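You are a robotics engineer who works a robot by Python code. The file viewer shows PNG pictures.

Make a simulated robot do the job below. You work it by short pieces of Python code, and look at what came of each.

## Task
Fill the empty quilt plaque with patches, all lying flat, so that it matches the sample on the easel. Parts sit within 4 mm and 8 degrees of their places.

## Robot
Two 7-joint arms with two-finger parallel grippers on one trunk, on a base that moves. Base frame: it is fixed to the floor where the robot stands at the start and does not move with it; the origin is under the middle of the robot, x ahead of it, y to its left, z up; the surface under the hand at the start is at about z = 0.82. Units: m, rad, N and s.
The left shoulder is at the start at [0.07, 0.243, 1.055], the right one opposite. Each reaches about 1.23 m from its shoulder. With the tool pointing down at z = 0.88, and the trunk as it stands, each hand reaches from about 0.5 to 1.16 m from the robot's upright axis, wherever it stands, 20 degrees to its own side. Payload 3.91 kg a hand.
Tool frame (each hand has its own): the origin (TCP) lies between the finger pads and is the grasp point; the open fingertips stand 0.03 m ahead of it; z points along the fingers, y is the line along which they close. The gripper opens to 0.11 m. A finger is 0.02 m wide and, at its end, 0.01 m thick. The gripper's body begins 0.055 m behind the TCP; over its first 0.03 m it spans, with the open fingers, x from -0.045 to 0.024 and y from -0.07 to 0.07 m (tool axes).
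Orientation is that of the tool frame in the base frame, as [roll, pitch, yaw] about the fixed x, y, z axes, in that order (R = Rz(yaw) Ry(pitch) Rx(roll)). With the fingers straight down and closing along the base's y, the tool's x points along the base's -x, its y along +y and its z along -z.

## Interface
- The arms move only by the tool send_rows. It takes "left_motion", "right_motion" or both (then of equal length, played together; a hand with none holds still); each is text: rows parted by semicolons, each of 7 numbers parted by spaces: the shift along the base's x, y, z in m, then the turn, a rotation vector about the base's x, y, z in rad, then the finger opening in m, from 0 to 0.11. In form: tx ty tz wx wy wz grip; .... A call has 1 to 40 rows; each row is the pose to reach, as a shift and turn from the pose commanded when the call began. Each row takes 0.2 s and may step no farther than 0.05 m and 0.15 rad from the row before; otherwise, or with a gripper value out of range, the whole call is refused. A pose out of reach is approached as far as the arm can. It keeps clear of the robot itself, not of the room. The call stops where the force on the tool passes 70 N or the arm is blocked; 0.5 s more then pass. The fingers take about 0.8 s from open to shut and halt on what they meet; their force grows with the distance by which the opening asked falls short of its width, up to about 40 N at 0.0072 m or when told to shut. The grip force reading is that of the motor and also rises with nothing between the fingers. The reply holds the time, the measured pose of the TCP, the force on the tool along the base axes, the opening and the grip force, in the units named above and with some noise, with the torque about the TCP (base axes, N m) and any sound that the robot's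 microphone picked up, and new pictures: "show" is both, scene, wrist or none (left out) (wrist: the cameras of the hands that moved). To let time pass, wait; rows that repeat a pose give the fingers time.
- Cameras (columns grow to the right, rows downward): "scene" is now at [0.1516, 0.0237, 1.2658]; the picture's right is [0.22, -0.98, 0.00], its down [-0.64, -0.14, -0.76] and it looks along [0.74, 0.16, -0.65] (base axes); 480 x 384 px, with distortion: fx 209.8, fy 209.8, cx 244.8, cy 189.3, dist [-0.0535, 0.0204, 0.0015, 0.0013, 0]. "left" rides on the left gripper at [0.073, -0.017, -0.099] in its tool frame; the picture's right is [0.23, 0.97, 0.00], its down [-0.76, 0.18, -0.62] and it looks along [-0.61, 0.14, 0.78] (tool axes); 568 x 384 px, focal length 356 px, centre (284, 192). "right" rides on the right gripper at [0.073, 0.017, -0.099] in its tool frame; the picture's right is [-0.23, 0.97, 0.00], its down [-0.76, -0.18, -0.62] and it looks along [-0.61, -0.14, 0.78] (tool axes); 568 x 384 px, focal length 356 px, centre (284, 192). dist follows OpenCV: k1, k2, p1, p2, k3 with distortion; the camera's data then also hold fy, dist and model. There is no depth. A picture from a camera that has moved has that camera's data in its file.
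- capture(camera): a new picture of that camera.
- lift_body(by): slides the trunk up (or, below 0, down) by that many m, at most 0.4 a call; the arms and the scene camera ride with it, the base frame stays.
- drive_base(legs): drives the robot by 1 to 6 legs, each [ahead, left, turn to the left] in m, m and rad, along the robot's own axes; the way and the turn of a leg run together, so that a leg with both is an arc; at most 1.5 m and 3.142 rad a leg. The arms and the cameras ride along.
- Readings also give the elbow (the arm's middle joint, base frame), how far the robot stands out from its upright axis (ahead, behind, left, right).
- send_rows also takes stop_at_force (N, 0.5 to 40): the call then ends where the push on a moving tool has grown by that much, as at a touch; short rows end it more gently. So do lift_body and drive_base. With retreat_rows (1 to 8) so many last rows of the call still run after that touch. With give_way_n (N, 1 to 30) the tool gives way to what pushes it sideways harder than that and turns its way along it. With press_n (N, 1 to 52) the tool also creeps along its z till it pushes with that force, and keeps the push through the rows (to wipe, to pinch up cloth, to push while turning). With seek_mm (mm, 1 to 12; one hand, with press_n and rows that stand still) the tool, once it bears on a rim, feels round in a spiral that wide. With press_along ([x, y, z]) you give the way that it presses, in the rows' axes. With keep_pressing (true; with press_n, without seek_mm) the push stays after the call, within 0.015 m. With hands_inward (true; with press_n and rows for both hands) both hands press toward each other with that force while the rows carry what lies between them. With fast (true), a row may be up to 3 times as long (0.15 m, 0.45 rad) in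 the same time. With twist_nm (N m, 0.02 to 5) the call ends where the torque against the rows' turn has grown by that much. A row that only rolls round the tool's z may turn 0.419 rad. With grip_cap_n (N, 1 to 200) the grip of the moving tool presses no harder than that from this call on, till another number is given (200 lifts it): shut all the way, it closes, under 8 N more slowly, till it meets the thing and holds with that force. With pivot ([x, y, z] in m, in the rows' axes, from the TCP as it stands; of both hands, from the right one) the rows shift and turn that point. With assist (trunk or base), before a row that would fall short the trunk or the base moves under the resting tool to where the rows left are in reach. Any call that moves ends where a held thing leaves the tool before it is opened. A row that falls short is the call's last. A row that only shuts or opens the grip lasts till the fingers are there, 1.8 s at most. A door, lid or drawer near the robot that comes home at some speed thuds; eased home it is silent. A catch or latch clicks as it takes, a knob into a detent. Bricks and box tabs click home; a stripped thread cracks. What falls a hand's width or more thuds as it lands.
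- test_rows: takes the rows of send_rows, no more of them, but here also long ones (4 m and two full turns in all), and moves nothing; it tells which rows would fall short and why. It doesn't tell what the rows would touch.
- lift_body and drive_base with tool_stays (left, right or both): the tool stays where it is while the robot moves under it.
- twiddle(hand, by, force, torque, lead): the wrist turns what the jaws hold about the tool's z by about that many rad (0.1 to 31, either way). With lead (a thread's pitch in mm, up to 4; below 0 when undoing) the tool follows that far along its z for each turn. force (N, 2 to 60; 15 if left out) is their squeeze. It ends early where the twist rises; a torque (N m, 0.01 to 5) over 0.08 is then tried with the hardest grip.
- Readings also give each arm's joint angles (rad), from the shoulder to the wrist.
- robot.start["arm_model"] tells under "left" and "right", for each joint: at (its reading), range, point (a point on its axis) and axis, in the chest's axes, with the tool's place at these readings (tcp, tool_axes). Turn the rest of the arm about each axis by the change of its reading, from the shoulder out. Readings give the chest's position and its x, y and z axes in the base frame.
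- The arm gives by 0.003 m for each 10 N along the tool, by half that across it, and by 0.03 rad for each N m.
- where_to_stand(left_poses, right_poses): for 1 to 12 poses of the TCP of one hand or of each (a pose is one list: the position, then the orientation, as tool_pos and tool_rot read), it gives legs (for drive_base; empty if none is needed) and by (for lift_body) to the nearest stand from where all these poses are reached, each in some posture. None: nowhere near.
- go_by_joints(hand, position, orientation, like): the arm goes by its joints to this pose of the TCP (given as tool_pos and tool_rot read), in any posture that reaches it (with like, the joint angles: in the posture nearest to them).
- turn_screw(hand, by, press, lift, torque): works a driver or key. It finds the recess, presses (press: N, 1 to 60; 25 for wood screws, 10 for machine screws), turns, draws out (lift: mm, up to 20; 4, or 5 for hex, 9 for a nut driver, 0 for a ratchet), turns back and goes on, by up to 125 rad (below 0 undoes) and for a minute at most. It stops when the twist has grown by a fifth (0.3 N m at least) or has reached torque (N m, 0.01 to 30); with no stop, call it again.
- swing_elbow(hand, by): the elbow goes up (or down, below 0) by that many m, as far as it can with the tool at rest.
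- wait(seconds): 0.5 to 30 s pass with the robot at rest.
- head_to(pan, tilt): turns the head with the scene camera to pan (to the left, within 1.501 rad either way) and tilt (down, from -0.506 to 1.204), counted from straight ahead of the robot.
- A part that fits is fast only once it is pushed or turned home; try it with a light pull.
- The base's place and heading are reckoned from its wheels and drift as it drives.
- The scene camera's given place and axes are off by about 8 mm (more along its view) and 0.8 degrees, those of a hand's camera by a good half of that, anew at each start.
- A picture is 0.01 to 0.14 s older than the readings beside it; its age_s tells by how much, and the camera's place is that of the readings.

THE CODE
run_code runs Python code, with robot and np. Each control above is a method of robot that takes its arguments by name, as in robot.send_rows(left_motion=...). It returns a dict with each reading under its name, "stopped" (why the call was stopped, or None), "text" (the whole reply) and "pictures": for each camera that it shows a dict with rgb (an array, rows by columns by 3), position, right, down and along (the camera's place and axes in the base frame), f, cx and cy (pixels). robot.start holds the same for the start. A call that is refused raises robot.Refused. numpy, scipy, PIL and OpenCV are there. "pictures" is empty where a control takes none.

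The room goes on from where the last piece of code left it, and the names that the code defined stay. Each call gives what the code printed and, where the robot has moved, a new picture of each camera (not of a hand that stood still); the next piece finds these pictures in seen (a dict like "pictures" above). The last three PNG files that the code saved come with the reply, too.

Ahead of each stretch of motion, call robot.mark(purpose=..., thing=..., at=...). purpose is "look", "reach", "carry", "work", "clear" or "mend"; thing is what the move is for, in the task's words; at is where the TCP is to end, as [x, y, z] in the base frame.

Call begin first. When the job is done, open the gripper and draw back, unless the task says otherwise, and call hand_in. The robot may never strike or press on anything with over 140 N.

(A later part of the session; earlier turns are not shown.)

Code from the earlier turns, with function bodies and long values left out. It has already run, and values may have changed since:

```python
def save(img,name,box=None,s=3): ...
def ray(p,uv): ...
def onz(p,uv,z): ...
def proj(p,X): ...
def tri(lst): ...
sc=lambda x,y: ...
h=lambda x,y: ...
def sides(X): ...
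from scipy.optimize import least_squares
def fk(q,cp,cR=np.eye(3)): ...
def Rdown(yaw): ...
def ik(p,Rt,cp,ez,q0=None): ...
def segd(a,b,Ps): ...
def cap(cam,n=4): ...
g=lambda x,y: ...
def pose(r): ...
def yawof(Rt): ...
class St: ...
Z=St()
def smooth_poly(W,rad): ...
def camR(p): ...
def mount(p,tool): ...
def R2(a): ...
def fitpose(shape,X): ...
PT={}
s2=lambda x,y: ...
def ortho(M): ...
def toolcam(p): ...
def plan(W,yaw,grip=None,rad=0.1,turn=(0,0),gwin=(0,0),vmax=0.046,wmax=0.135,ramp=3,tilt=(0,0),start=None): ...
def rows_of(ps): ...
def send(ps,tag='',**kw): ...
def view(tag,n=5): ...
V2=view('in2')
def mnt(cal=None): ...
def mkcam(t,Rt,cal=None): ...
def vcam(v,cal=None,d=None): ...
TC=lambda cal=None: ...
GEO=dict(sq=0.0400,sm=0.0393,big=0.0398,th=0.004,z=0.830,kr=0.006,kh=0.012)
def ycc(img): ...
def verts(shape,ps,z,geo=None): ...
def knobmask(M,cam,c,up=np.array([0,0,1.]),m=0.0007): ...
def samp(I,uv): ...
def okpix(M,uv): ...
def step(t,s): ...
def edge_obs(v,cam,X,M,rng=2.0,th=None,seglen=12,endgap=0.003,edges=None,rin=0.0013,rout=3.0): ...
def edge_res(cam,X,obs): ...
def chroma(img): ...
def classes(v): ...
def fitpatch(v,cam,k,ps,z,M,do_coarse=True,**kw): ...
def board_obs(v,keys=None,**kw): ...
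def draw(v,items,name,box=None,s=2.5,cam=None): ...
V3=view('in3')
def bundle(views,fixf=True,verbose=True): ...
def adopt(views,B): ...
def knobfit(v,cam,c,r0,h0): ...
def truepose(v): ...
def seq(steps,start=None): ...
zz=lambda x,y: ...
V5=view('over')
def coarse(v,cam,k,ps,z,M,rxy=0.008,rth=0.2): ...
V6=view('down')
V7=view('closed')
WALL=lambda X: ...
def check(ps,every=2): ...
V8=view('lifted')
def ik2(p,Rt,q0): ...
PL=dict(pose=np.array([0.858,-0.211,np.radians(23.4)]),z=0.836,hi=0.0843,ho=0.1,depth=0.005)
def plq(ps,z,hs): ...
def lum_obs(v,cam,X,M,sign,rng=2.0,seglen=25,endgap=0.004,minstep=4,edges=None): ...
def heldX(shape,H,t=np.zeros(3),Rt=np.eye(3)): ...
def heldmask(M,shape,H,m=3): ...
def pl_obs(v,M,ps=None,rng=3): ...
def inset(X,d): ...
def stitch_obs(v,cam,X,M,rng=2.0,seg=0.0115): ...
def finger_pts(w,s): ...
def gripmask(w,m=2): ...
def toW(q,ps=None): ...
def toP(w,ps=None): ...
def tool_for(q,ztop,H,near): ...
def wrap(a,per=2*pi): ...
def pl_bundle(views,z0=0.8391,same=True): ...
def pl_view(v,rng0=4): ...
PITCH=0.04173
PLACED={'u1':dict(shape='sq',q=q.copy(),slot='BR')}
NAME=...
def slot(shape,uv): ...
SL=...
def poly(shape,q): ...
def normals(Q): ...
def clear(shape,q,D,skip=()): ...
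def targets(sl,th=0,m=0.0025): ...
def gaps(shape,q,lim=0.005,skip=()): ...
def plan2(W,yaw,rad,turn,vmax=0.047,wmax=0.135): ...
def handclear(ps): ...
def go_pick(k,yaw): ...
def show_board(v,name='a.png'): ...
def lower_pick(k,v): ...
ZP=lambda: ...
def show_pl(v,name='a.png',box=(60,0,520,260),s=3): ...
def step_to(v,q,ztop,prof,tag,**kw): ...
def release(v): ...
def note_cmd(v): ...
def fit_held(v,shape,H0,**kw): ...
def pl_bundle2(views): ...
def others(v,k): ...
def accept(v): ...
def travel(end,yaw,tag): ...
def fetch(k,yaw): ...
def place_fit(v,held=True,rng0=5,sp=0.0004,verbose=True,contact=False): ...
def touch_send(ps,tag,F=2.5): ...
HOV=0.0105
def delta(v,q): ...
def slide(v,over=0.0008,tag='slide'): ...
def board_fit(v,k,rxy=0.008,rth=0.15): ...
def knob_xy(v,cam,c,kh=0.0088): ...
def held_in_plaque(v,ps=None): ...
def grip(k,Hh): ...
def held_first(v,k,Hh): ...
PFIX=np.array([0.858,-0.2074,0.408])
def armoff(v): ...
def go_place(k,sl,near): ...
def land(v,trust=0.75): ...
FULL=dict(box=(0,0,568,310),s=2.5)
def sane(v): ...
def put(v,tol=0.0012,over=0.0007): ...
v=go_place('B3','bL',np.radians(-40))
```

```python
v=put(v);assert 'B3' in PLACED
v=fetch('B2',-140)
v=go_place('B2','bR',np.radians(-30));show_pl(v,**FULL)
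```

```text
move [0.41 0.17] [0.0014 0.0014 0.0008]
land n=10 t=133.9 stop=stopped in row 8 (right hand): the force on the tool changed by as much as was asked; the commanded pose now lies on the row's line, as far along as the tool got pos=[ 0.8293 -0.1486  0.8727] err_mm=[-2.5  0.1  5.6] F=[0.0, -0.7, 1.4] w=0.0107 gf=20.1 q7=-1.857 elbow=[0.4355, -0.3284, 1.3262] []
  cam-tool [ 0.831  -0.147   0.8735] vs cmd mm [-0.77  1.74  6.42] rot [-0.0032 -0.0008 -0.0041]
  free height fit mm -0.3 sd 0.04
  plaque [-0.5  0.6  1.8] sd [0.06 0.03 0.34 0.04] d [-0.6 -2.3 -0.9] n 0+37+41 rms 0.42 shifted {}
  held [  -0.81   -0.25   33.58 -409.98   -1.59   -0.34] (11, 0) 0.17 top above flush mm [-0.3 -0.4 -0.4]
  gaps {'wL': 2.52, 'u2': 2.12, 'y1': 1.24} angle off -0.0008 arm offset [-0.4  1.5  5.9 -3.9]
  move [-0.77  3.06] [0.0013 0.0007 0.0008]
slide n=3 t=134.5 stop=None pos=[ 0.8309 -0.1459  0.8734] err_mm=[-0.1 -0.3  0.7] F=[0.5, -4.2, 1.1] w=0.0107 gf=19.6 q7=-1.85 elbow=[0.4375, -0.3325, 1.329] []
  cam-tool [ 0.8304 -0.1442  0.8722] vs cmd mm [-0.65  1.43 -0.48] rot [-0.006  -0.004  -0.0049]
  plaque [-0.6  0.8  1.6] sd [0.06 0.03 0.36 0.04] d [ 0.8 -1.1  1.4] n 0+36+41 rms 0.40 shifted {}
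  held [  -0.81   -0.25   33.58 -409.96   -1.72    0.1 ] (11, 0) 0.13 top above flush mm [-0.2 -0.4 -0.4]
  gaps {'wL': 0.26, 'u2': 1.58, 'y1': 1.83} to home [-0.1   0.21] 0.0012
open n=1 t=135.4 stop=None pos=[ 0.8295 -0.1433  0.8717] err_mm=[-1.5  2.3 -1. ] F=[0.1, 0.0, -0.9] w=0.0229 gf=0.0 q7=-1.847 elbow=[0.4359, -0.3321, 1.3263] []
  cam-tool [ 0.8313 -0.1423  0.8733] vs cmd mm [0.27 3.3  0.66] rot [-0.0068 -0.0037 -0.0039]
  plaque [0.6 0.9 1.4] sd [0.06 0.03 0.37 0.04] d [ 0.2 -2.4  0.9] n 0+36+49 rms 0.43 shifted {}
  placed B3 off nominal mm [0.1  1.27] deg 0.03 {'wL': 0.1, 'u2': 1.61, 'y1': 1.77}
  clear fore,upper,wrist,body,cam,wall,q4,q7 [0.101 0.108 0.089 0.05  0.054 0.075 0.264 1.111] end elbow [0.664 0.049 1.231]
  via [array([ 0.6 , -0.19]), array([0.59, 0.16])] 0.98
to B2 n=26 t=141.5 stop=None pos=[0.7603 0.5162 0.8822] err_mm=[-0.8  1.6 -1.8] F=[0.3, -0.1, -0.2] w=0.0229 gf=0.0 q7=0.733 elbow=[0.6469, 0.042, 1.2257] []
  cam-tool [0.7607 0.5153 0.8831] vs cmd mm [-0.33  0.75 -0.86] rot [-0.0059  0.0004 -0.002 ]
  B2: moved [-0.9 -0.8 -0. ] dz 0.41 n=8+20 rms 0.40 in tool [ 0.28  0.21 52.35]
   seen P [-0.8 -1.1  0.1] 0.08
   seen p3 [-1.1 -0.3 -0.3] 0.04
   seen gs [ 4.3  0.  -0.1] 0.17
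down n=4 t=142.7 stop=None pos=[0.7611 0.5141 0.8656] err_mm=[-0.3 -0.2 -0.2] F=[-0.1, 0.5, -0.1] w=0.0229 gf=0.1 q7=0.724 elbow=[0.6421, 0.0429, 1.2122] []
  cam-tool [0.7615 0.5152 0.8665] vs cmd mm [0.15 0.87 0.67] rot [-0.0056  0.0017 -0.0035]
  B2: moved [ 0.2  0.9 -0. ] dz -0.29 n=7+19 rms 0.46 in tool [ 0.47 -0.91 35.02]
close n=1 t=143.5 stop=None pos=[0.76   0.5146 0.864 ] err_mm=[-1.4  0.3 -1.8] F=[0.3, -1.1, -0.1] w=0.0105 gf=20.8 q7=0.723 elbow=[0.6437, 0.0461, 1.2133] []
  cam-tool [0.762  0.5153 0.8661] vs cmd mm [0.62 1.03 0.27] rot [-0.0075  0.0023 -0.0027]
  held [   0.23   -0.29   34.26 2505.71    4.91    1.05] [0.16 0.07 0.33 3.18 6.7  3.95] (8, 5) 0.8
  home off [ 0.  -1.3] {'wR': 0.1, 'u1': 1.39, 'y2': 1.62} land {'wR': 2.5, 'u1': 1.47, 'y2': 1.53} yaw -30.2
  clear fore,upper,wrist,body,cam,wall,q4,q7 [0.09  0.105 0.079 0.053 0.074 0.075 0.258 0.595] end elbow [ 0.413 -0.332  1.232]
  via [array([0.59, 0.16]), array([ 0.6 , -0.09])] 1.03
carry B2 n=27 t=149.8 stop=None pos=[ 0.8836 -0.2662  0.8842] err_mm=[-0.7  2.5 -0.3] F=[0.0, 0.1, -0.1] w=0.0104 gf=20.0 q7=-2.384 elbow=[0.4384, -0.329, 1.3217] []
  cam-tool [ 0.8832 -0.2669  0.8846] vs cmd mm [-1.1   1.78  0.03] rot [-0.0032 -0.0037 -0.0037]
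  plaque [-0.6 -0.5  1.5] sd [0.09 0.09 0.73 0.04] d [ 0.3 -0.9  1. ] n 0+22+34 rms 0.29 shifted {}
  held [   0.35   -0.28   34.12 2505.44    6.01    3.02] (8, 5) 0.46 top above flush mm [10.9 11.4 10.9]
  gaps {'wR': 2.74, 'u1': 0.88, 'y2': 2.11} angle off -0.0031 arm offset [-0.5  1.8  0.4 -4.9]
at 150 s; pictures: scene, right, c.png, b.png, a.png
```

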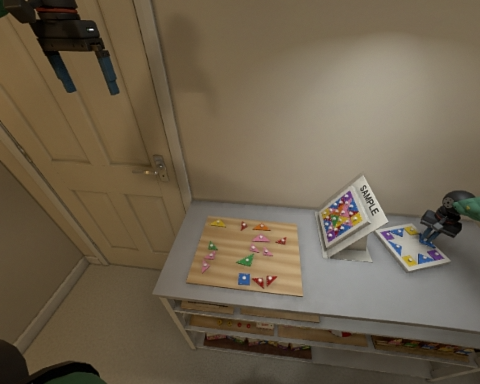

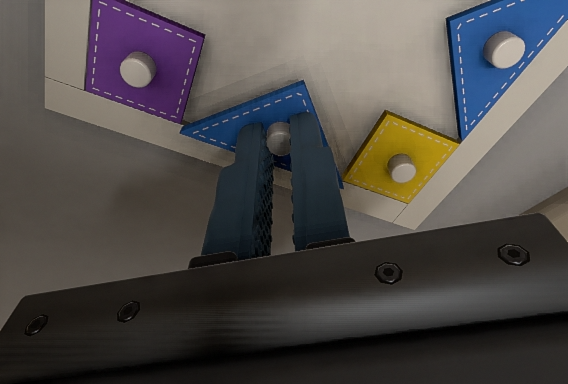

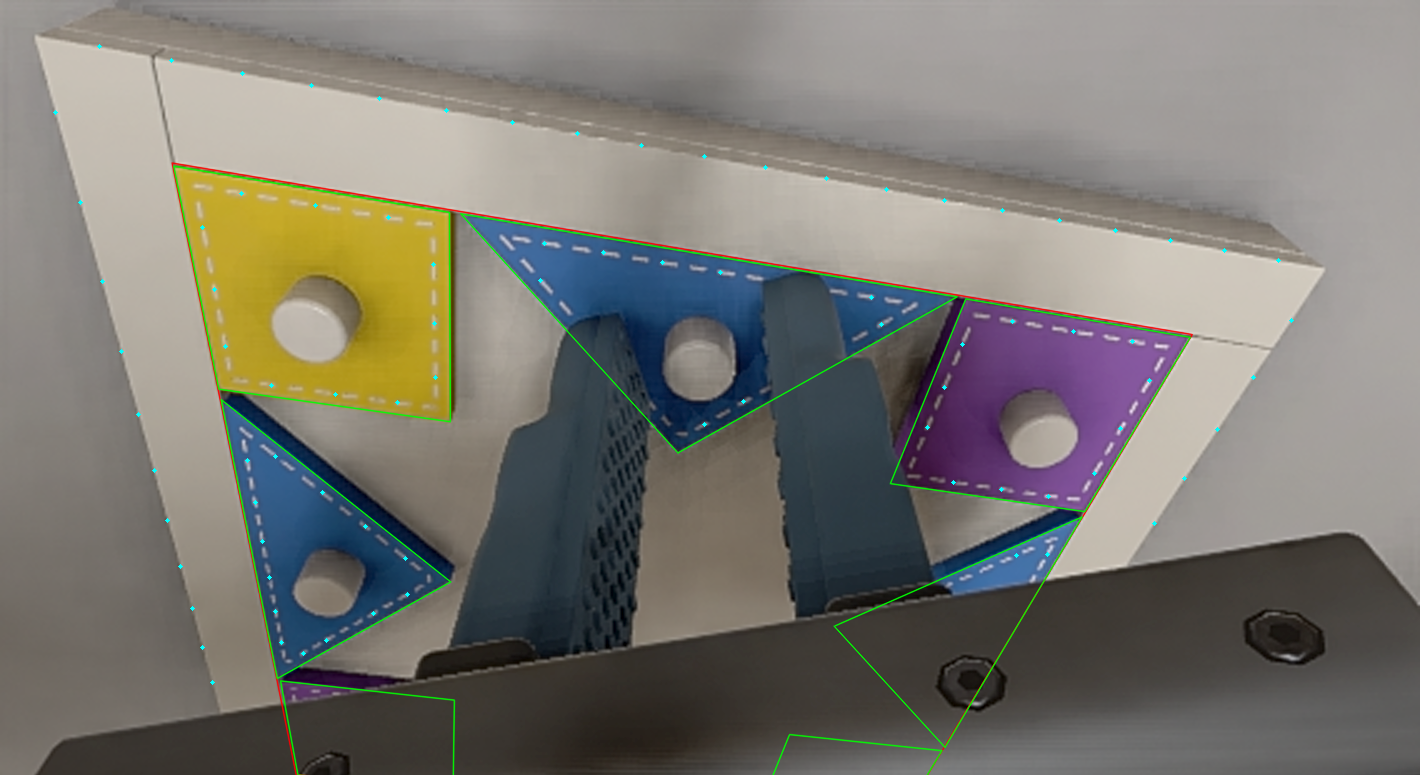

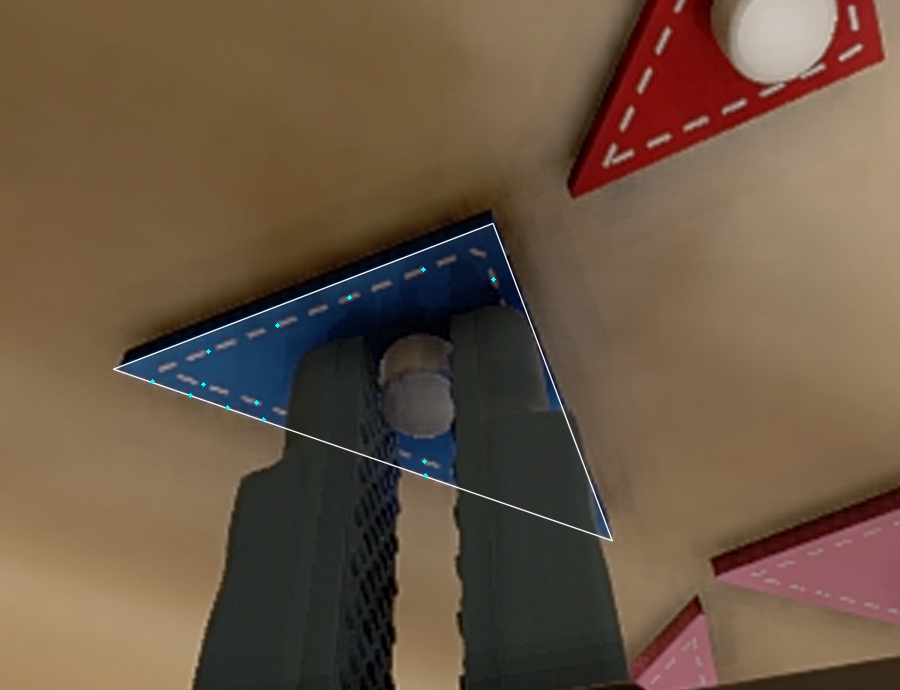

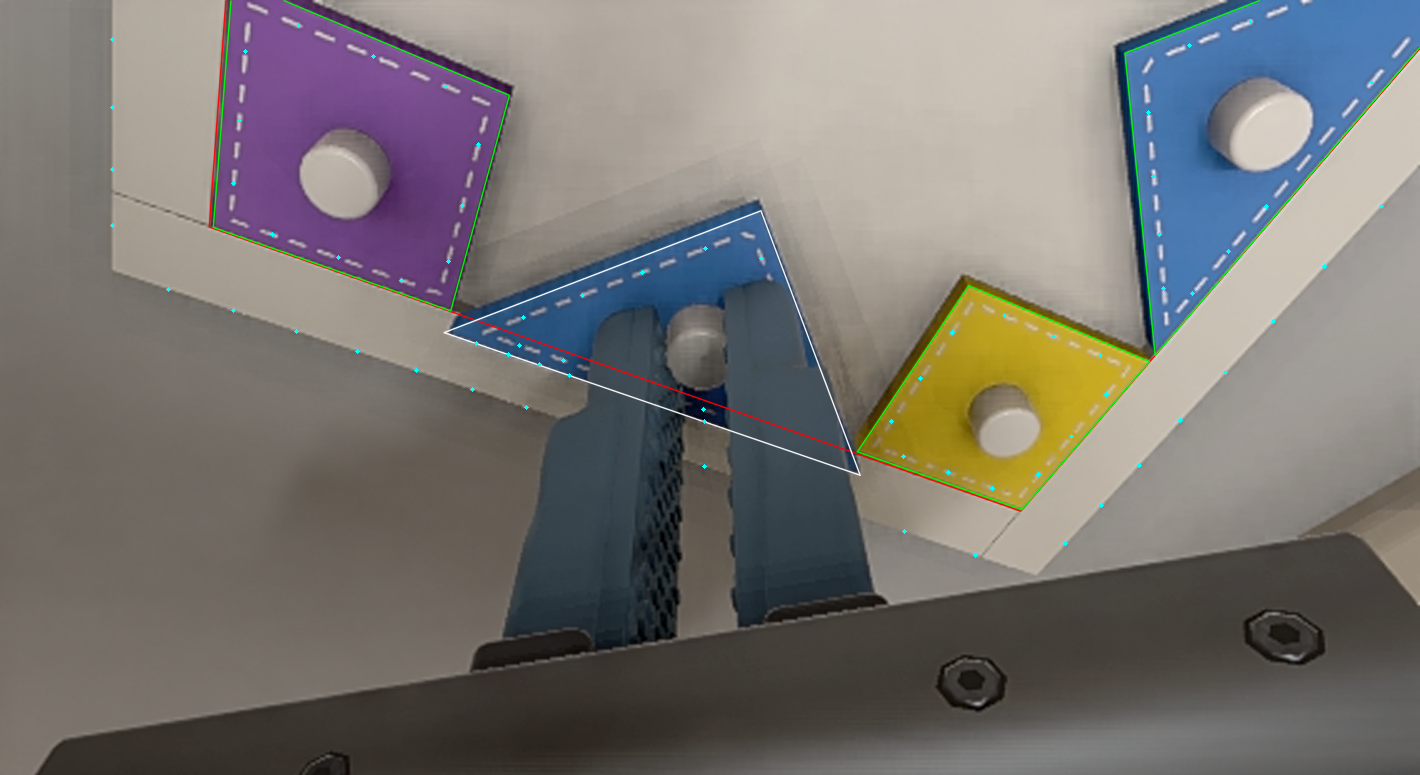

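```python
v=put(v);assert 'B2' in PLACED
_tg=targets
def targets(sl,th=0,m=None):return _tg(sl,th,m or (0.002 if SL[sl]['shape']=='sm' else 0.0022))
v=fetch('p1',-50)
v=go_place('p1','pT',np.radians(-30));show_pl(v,**FULL)
```

```text
move [ 0.28 -0.16] [ 0.0031 -0.0012  0.0019]
land n=10 t=152.1 stop=stopped in row 9 (right hand): the force on the tool changed by as much as was asked; the commanded pose now lies on the row's line, as far along as the tool got pos=[ 0.883  -0.2674  0.8719] err_mm=[-1.5  1.5  3.9] F=[-0.5, -0.1, -0.6] w=0.0104 gf=19.7 q7=-2.393 elbow=[0.4427, -0.3229, 1.3167] []
  cam-tool [ 0.8839 -0.2663  0.8733] vs cmd mm [-0.67  2.61  5.33] rot [-0.0048 -0.0024 -0.007 ]
  free height fit mm -0.6 sd 0.04
  plaque [-0.4 -0.  -1.1] sd [0.1  0.08 0.93 0.04] d [-0.1 -3.   1.4] n 0+20+33 rms 0.44 shifted {}
  held [   0.39   -0.28   34.06 2505.25    6.56    2.59] (8, 0) 0.24 top above flush mm [-0.7 -0.1 -0.7]
  gaps {'wR': 2.81, 'u1': 1.69, 'y2': 1.21} angle off -0.0025 arm offset [-0.   2.3  5.3 -6.1]
  move [ 0.91 -3.54] [ 0.0036 -0.0013  0.0025]
slide n=3 t=152.7 stop=None pos=[ 0.8844 -0.2707  0.8731] err_mm=[-1.1  1.7  0.4] F=[-1.6, 1.8, 2.3] w=0.0104 gf=19.5 q7=-2.419 elbow=[0.4431, -0.3214, 1.3182] []
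  cam-tool [ 0.8843 -0.27    0.8726] vs cmd mm [-1.11  2.38 -0.12] rot [-0.0013  0.0044 -0.0016]
  plaque [-0.3 -1.1 -0.5] sd [0.1  0.08 0.89 0.04] d [ 0.7 -2.1 -1.3] n 0+21+33 rms 0.47 shifted {}
  held [   0.38   -0.28   34.08 2505.16    6.48    3.08] (8, 0) 0.19 top above flush mm [-0.4 -0.2 -0.8]
  gaps {'wR': 0.37, 'u1': 1.16, 'y2': 1.7} to home [ 0.11 -0.48] -0.0051
open n=1 t=153.5 stop=None pos=[ 0.8847 -0.2715  0.872 ] err_mm=[-0.8  0.9 -0.7] F=[-0.4, -0.2, -0.1] w=0.0221 gf=0.1 q7=-2.419 elbow=[0.4412, -0.3253, 1.3205] []
  cam-tool [ 0.8838 -0.2715  0.8716] vs cmd mm [-1.62  0.91 -1.11] rot [ 0.0016 -0.0022 -0.0027]
  plaque [-0.6 -1.  -1.5] sd [0.1  0.08 0.93 0.04] d [ 0.5 -2.1 -0.7] n 0+20+38 rms 0.35 shifted {}
  placed B2 off nominal mm [-0.08 -0.8 ] deg 0.28 {'wR': 0.4, 'u1': 1.15, 'y2': 1.71}
  clear fore,upper,wrist,body,cam,wall,q4,q7 [0.08  0.135 0.068 0.047 0.09  0.19  0.288 0.577] end elbow [ 0.628 -0.085  1.232]
  via [array([ 0.56, -0.04])] 0.87
to p1 n=23 t=159.1 stop=None pos=[0.7049 0.3865 0.8841] err_mm=[-0.3  2.2 -0.2] F=[-0.9, -0.2, -0.5] w=0.0221 gf=0.1 q7=-0.775 elbow=[0.623, -0.0766, 1.2667] []
  cam-tool [0.7054 0.3864 0.8827] vs cmd mm [ 0.21  2.09 -1.59] rot [-0.0018  0.0023  0.0036]
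  p1: moved [-0.  -1.  -0.3] dz 1.32 n=5+8 rms 0.90 in tool [-1.7  -1.07 52.88]
down n=4 t=160.3 stop=None pos=[0.7047 0.3833 0.8651] err_mm=[-0.7  1.1 -0.5] F=[0.2, -0.2, -0.5] w=0.0221 gf=0.0 q7=-0.778 elbow=[0.6229, -0.0769, 1.2542] []
  cam-tool [0.7034 0.383  0.865 ] vs cmd mm [-2.02  0.78 -0.64] rot [-0.0038  0.0042  0.0038]
  p1: moved [-1.1 -0.1  0.3] dz 1.67 n=3+3 rms 0.73 in tool [ 0.2   1.85 35.49]
close n=1 t=161.0 stop=None pos=[0.7049 0.3837 0.8655] err_mm=[-0.5  1.5 -0.1] F=[0.2, 0.4, 0.2] w=0.0105 gf=15.4 q7=-0.773 elbow=[0.6254, -0.0763, 1.2525] []
  cam-tool [0.7048 0.3841 0.8645] vs cmd mm [-0.58  1.85 -1.16] rot [-0.0011 -0.0003 -0.0022]
  held [   -0.28    -0.39    35.29 -3015.39    -1.32    -1.23] [0.17 0.06 0.33 3.9  5.81 5.96] (4, 2) 0.45
  home off [1.6 1.4] {'wT': 0.07, 'u2': 0.04, 'B1': 0.54} land {'wT': 3.97, 'u2': 1.95, 'B1': 1.97} yaw -28.9
  clear fore,upper,wrist,body,cam,wall,q4,q7 [0.079 0.132 0.068 0.054 0.05  0.169 0.293 0.76 ] end elbow [ 0.443 -0.313  1.232]
  via [array([ 0.56, -0.09])] 0.84
carry p1 n=23 t=165.9 stop=None pos=[ 0.8921 -0.1607  0.8851] err_mm=[-1.8  1.  -0.3] F=[-0.4, 0.1, -0.1] w=0.0104 gf=15.4 q7=-2.218 elbow=[0.4724, -0.305, 1.3256] []
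  cam-tool [ 0.8926 -0.16    0.8866] vs cmd mm [-1.25  1.71  1.15] rot [-0.0003 -0.0029 -0.0019]
  plaque [0.3 0.8 2.8] sd [0.11 0.11 0.98 0.08] d [ 0.3 -1.6  1.7] n 0+15+40 rms 0.35 shifted {}
  held [   -0.25    -0.35    35.06 -3009.02    -2.96    -2.18] (4, 2) 0.28 top above flush mm [12.1 12.2 12.2]
  gaps {'wT': 4.97, 'u2': 1.87, 'B1': 2.57} angle off 0.0058 arm offset [-0.8  1.4  1.5 -3.8]
at 166 s; pictures: scene, right, c.png, b.png, a.png
```

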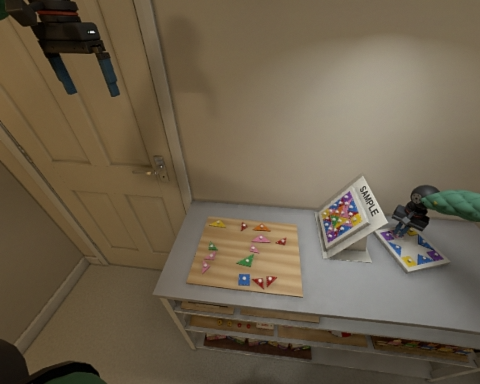

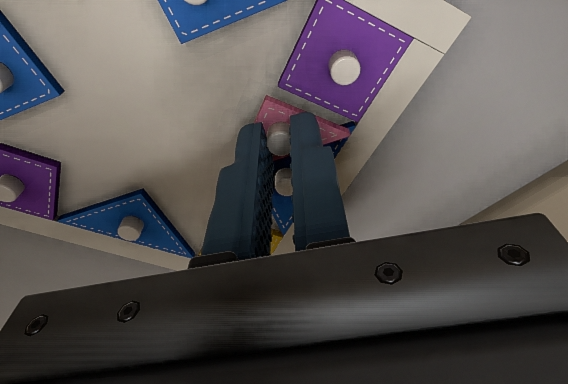

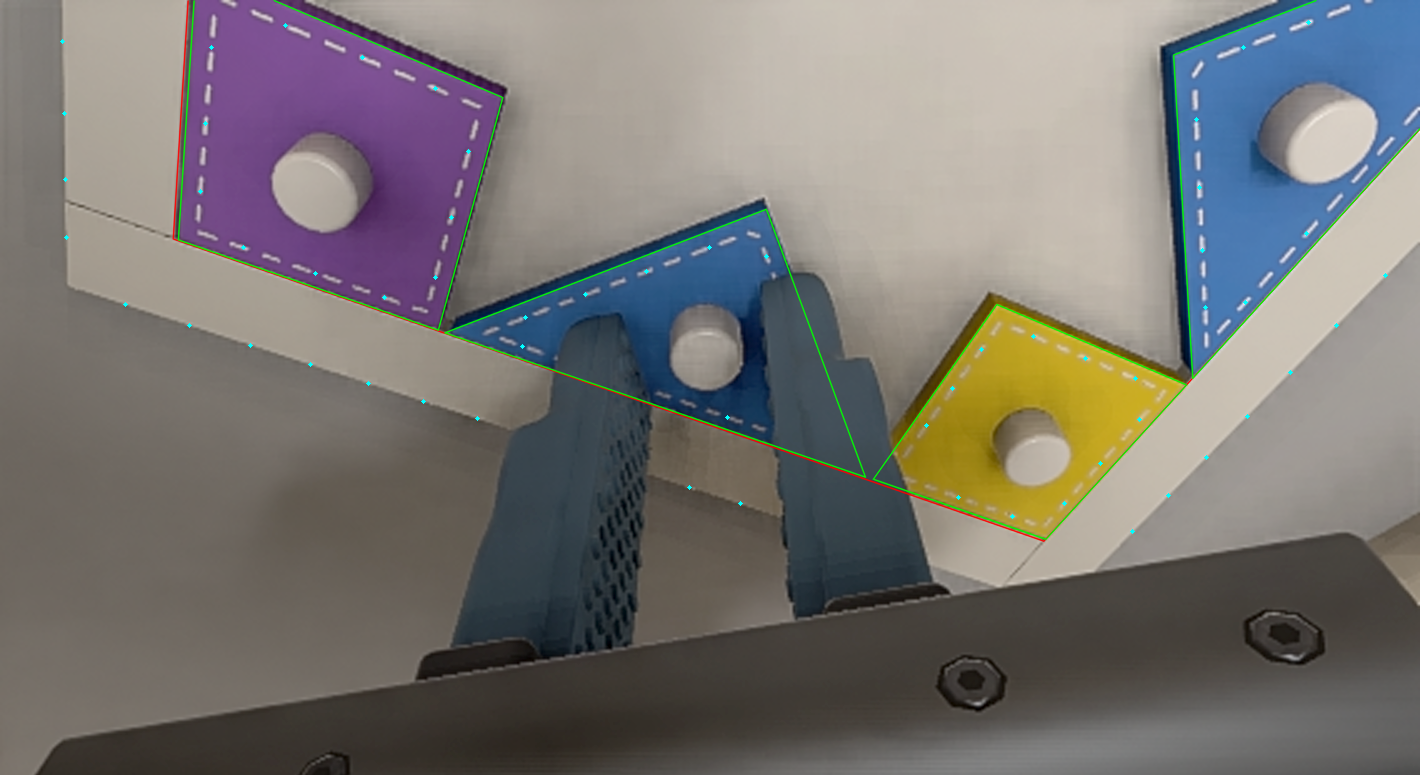

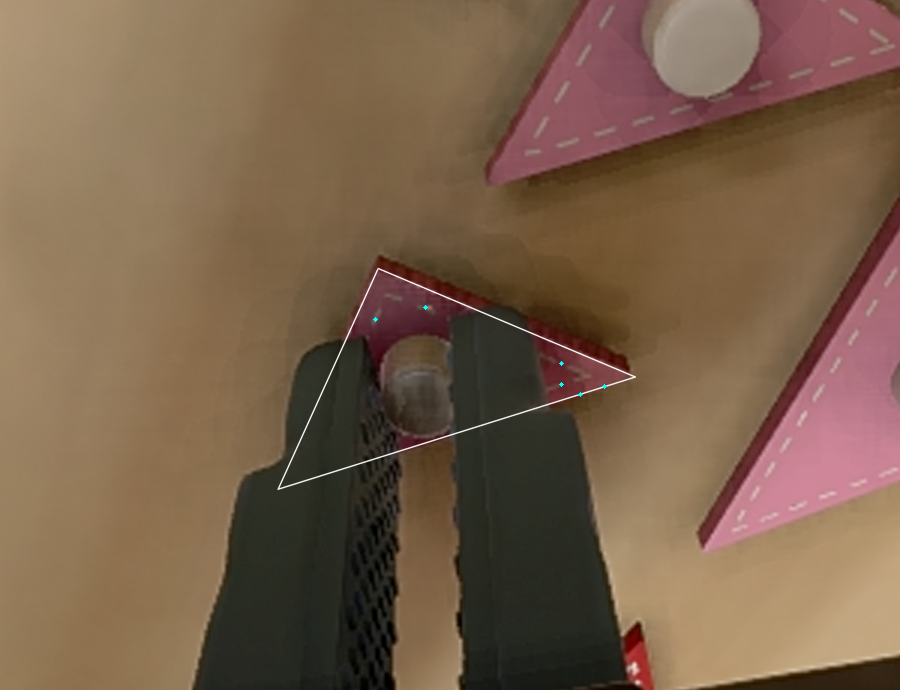

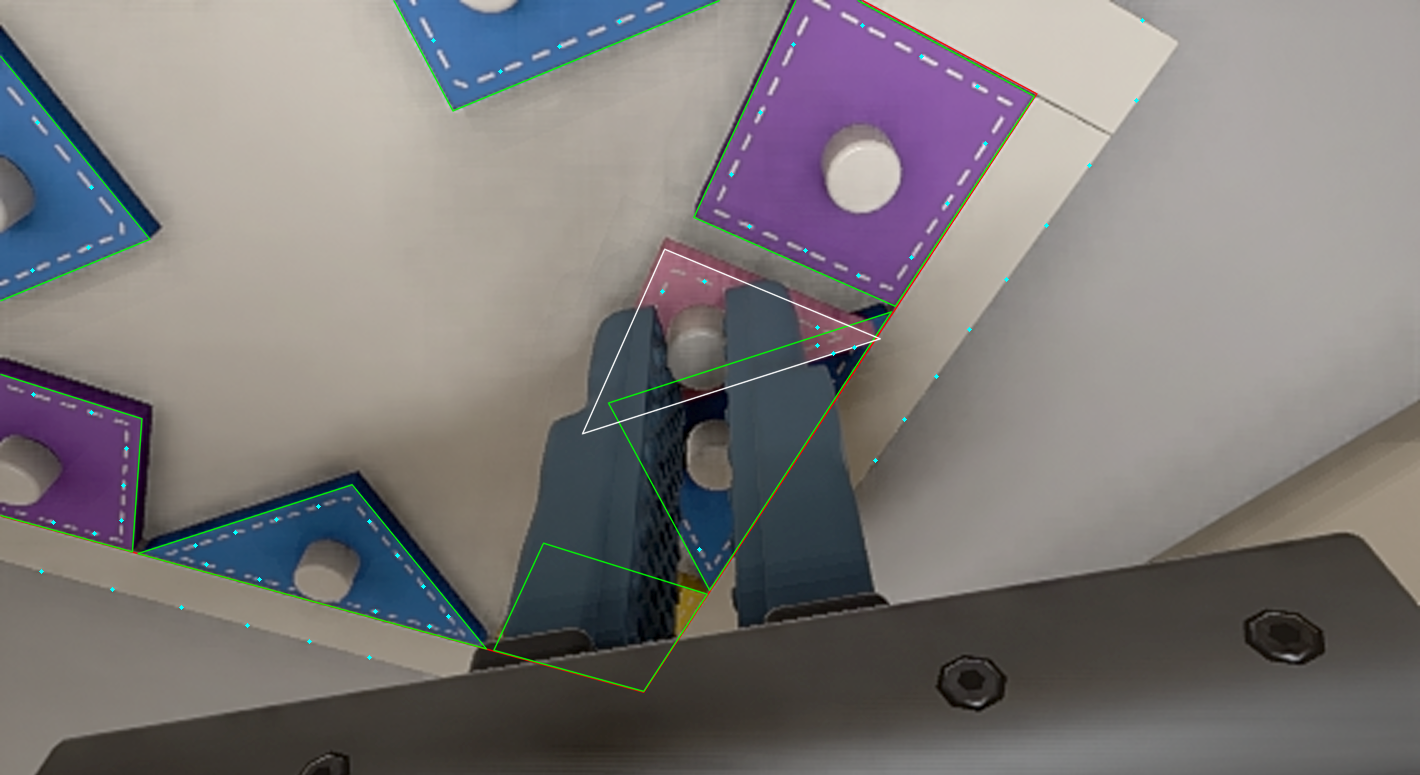

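```python
out=[]
for v_ in [V2,V3,V5,V6,V7,V8]+[x for x in Z.views if x['tag'] in('hover u2','hover y2','hover y1','hover B1','hover B3','hover B2','hover p1','down p1','hover B4')]:
    cam=vcam(v_,d=np.zeros(6));M=gripmask(v_['w'],2);row=[]
    for k in PT:
        if k in('u1old',) or (k=='u1' and v_ not in [] and v_['tag'] in('in2','in3','lifted')):continue
        X=verts(PT[k]['shape'],PT[k]['pose'],GEO['z'])
        if ((X-cam['position'])@cam['along']).min()<0.04 or okpix(M,proj(cam,X)).sum()<2 or np.linalg.norm(X[0]-cam['position'])>0.32:continue
        sc_,ps,vis=coarse(v_,cam,k,PT[k]['pose'],GEO['z'],M,0.004,0.05)
        if vis<.45 or sc_/vis<.3:continue
        x=np.r_[ps,GEO['ins']];M2=M.astype(np.uint8);knobmask(M2,cam,np.r_[ps[:2],GEO['z']]);M2=M2>0
        for rg in(5,2.5,1.5):
            so=stitch_obs(v_,cam,inset(verts(PT[k]['shape'],x,GEO['z']),x[3]),M2,rg)
            if len(so)<4:break
            s=least_squares(lambda x:np.r_[edge_res(cam,inset(verts(PT[k]['shape'],x,GEO['z']),x[3]),so)],x,loss='soft_l1',f_scale=.15,x_scale=[1e-3,1e-3,.03,1e-3]);x=s.x
        if len(so)>=5 and len({o[0] for o in so})==len(X) and s.fun.std()<.1:
            rin={'sq':.5,'big':.4142,'sm':.2929}[PT[k]['shape']]*GEO[PT[k]['shape']]
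            row.append(f"{k}:{x[3]*1e3:.2f}({(rin-x[3])/(rin-GEO['ins'])*100-100:+.1f}%)")
    print(v_['tag'],*row)
```

```text
in2 y1:2.64(-0.2%) bs:2.56(+0.2%)
in3 y1:2.65(-0.3%)
over y1:2.60(+0.0%) p3:2.66(-0.6%) u1:2.63(-0.1%)
down y1:2.63(-0.2%) p3:2.69(-1.0%)
closed y1:2.64(-0.2%) p3:2.69(-1.0%) u1:2.55(+0.3%)
lifted y1:2.59(+0.0%)
hover u2 B1:2.58(+0.2%) u2:2.56(+0.2%)
hover y2 r2:2.63(-0.4%) y2:2.53(+0.4%) B4:2.57(+0.2%)
hover y1 B2:2.56(+0.3%) bs:2.58(+0.1%)
hover B1 B1:2.53(+0.5%) p1:2.60(-0.0%) r2:2.58(+0.2%)
hover B4 r2:2.72(-1.3%)
hover B3 B2:2.71(-0.7%) B3:2.68(-0.5%) r1:2.73(-1.4%)
hover B2 P:2.61(-0.1%) B2:2.63(-0.2%)
hover p1 p2:2.71(-1.2%) P:2.70(-0.7%) r4:2.73(-1.4%)
down p1 p2:2.72(-1.2%) P:2.70(-0.7%) r4:2.71(-1.1%)
at 166 s; pictures: none, as the robot has not moved
```

```python
GEO['sm']=0.04085
for s_ in SL.values():s_['q'][:2]*=0.04193/PITCH;s_['Q']=s_['Q']*0.04193/PITCH
PITCH=0.04193
Z.H[2]-=0.0006;place_fit(v);print(gaps('sm',v['hq']),armoff(v)*1e3)
v=put(v)
```

```text
plaque [0.3 0.8 2.8] sd [0.11 0.11 0.98 0.08] d [ 0.3 -1.6  1.7] n 0+15+40 rms 0.35 shifted {}
  held [    0.12    -0.27    34.45 -3009.06    -3.14    -2.26] (3, 2) 0.34 top above flush mm [12.7 12.8 12.9]
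{'u2': 1.59, 'B1': 2.98} [-0.8274  1.4144  1.4932 -3.8322]
  move [ 0.69 -0.07] [ 0.0001  0.0019 -0.006 ]
land n=10 t=167.8 stop=stopped in row 7 (right hand): the force on the tool changed by as much as was asked; the commanded pose now lies on the row's line, as far along as the tool got pos=[ 0.8933 -0.1622  0.8727] err_mm=[-1.3 -0.4  5.5] F=[-0.1, -0.1, 2.1] w=0.0104 gf=15.0 q7=-2.217 elbow=[0.4733, -0.2985, 1.3225] []
  cam-tool [ 0.8938 -0.1603  0.8741] vs cmd mm [-0.71  1.48  6.98] rot [ 0.0009 -0.0017 -0.0054]
  free height fit mm -0.7 sd 0.08
  plaque [0.8 0.4 2.4] sd [0.11 0.09 0.99 0.08] d [-0.7 -2.7  0.1] n 0+15+36 rms 0.54 shifted {}
  held [    0.11    -0.28    34.45 -3008.37    -3.13    -2.25] (3, 0) 0.02 top above flush mm [-0.7 -0.7 -0.6]
  gaps {'wT': 4.66, 'u2': 2.26, 'B1': 2.23} angle off -0.0035 arm offset [-0.8  1.3  6.3 -7.8]
  move [3.99 4.21] [0.     0.0013 0.0035]
slide n=3 t=168.6 stop=None pos=[ 0.8983 -0.158   0.8729] err_mm=[-0.2 -0.4 -0.1] F=[-0.7, -2.5, 0.8] w=0.0104 gf=14.6 q7=-2.224 elbow=[0.4771, -0.3016, 1.3195] []
  cam-tool [ 0.8975 -0.1569  0.8725] vs cmd mm [-1.    0.71 -0.47] rot [-0.0023 -0.0019 -0.0007]
  plaque [ 0.2 -0.2  1.9] sd [0.11 0.09 1.   0.08] d [ 1.1 -0.5 -0.5] n 0+13+33 rms 0.44 shifted {}
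  held [    0.12    -0.28    34.45 -3005.95    -3.1     -2.23] (3, 0) 0.05 top above flush mm [-0.6 -0.5 -0.5]
  gaps {'wT': -0.42, 'u2': 0.04, 'B1': -0.08} to home [-0.55  0.15] -0.0068
open n=1 t=169.5 stop=None pos=[ 0.898  -0.1572  0.8729] err_mm=[-0.5  0.4 -0.1] F=[0.3, 0.6, 0.6] w=0.0224 gf=0.1 q7=-2.222 elbow=[0.4789, -0.295, 1.317] []
  cam-tool [ 0.898  -0.1565  0.8731] vs cmd mm [-0.59  1.03  0.07] rot [-0.0023 -0.0009 -0.0003]
  plaque [-0.5 -0.9  1.9] sd [0.1  0.09 1.04 0.07] d [ 1.  -2.1 -0.4] n 0+12+43 rms 0.32 shifted {'p1': [-0.2, 0.3, -0.1]}
  placed p1 off nominal mm [1.95 1.17] deg 0.36 {'wT': -0.32, 'u2': 0.17, 'B1': 0.07}
at 170 s; pictures: scene, right, c.png
```

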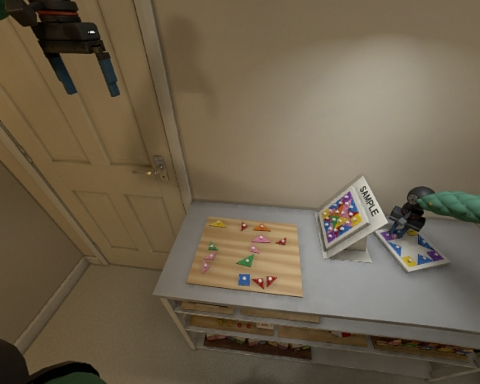

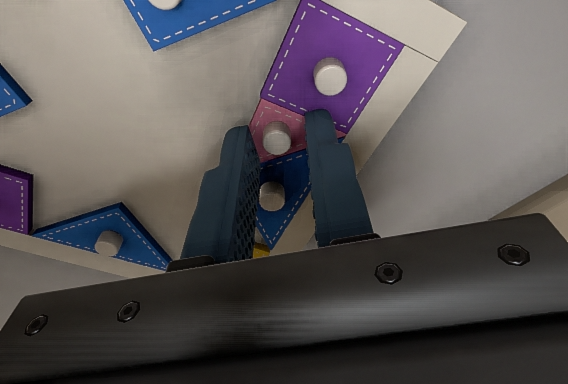

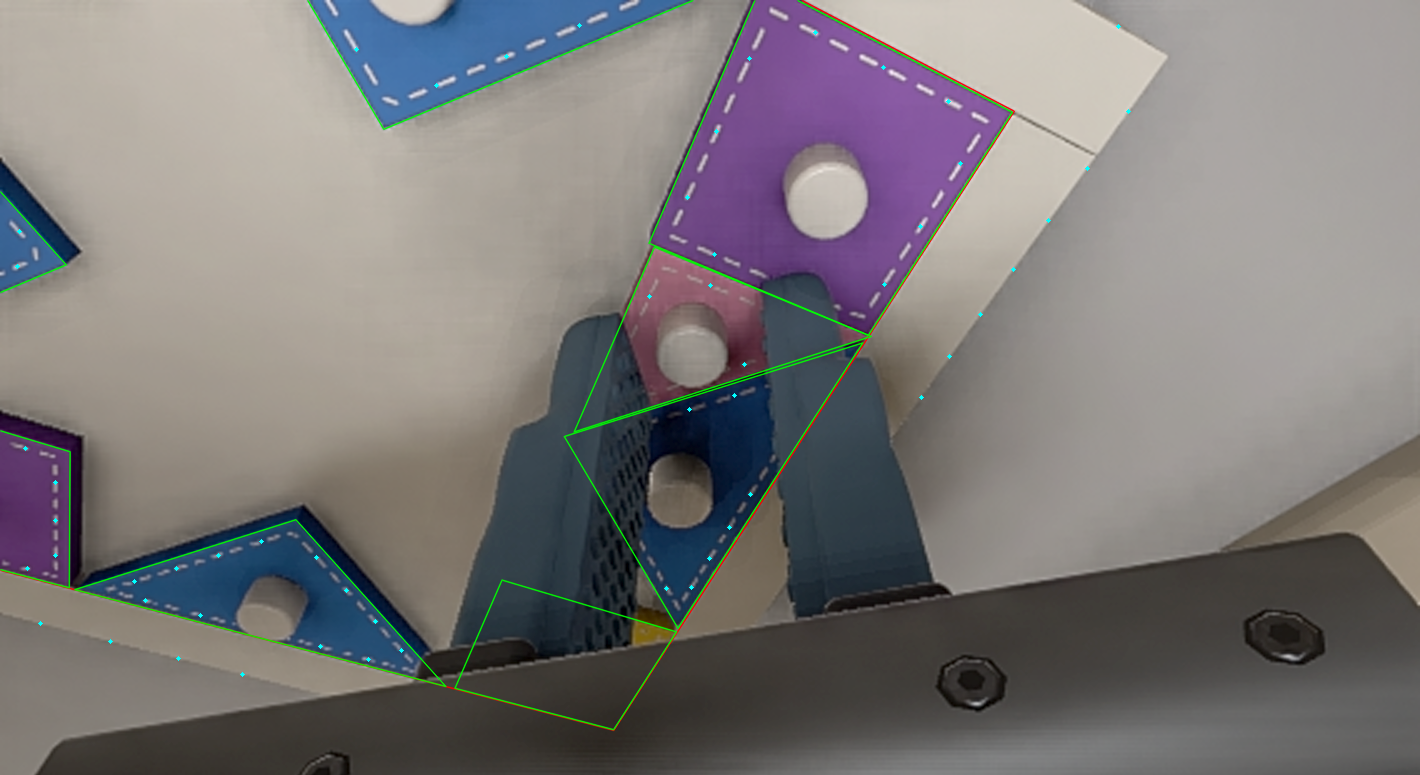

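```python
def sane(v):
    e=armoff(v)-Z.OFF;return np.abs(e[:2]).max()<0.003 and v['rms']<1.0 and len(v['ho'])>=4 and all(np.abs((q_-PLACED[k]['q'])[:2]).max()<0.0012 for k,q_ in v['Q'].items())
def do(k,sl,yg,yp,over=0.0003):
    v=fetch(k,yg);v=go_place(k,sl,np.radians(yp));show_pl(v,**FULL)
    if not sane(v):print('LOOK FIRST');return v
    return put(v,over=over)
v=do('r1','rT',-3,-32)
```

```text
clear fore,upper,wrist,body,cam,wall,q4,q7 [0.075 0.109 0.062 0.044 0.059 0.164 0.26  0.771] end elbow [0.664 0.053 1.232]
  via [array([ 0.6 , -0.09]), array([0.59, 0.16])] 0.99
to r1 n=26 t=175.1 stop=None pos=[0.8203 0.5025 0.8831] err_mm=[-1.5  1.3 -1.4] F=[0.2, -0.2, 0.1] w=0.0224 gf=0.1 q7=-1.761 elbow=[0.6584, 0.056, 1.267] []
  cam-tool [0.8213 0.503  0.8849] vs cmd mm [-0.49  1.74  0.47] rot [ 0.0014 -0.0036 -0.0028]
  r1: moved [ 2.2 -0.4 -0.1] dz -0.11 n=6+14 rms 0.53 in tool [-2.81 -0.62 53.64]
   seen O [ 0.8  0.3 -0. ] 0.06
down n=4 t=176.3 stop=None pos=[0.8238 0.5016 0.8649] err_mm=[-1.   1.1 -0.1] F=[0.5, 0.2, 0.5] w=0.0224 gf=0.0 q7=-1.777 elbow=[0.6576, 0.0621, 1.2511] []
  cam-tool [0.8238 0.501  0.8653] vs cmd mm [-0.92  0.5   0.25] rot [-0.001  -0.0035 -0.0055]
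  r1: moved [-1.8 -1.3 -0.2] dz -0.08 n=5+12 rms 0.53 in tool [ 1.48 -0.16 33.99]
close n=1 t=176.8 stop=None pos=[0.8241 0.5014 0.8652] err_mm=[-0.7  0.9  0.2] F=[-0.7, 0.2, -0.2] w=0.0106 gf=14.4 q7=-1.777 elbow=[0.659, 0.0622, 1.2551] []
  cam-tool [0.8242 0.5008 0.8656] vs cmd mm [-0.53  0.31  0.58] rot [-0.0018 -0.0023 -0.0055]
  held [    1.46    -0.22    33.99 -1394.6     -0.       0.  ] [0.16 0.08 0.4  4.53 6.   6.  ] (3, 0) 0.01
  home off [ 1.5 -0.7] {'wT': 0.05, 'y2': 0.05, 'B1': 0.47, 'p1': 2.8} land {'wT': 4.05, 'y2': 1.95, 'B1': 1.96, 'p1': 4.29} yaw -31.7
  clear fore,upper,wrist,body,cam,wall,q4,q7 [0.074 0.106 0.062 0.044 0.074 0.148 0.287 0.678] end elbow [ 0.452 -0.307  1.231]
  via [array([ 0.54, -0.04])] 1.03
carry r1 n=27 t=183.3 stop=None pos=[ 0.9172 -0.2149  0.8831] err_mm=[-1.2  0.4 -0.6] F=[-1.1, 0.5, 0.2] w=0.0106 gf=14.6 q7=-2.307 elbow=[0.4733, -0.3005, 1.3151] []
  cam-tool [ 0.917  -0.214   0.8847] vs cmd mm [-1.34  1.28  0.95] rot [-0.0019 -0.001  -0.002 ]
  plaque [ 0.6  0.2 -0.3] sd [0.09 0.11 0.92 0.09] d [-0.4 -1.1  1.1] n 0+19+37 rms 0.25 shifted {'u1': [0.2, -0.3, 0.2]}
  held [    1.5     -0.21    34.   -1392.19     0.      -0.  ] (3, 0) 0.02 top above flush mm [10.6 10.5 10.4]
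  gaps {'y2': 2.28, 'B1': 2.63} angle off 0.0031 arm offset [-1.6  1.4  0.5 -3.9]
LOOK FIRST
at 183 s; pictures: scene, right, b.png, a.png
```

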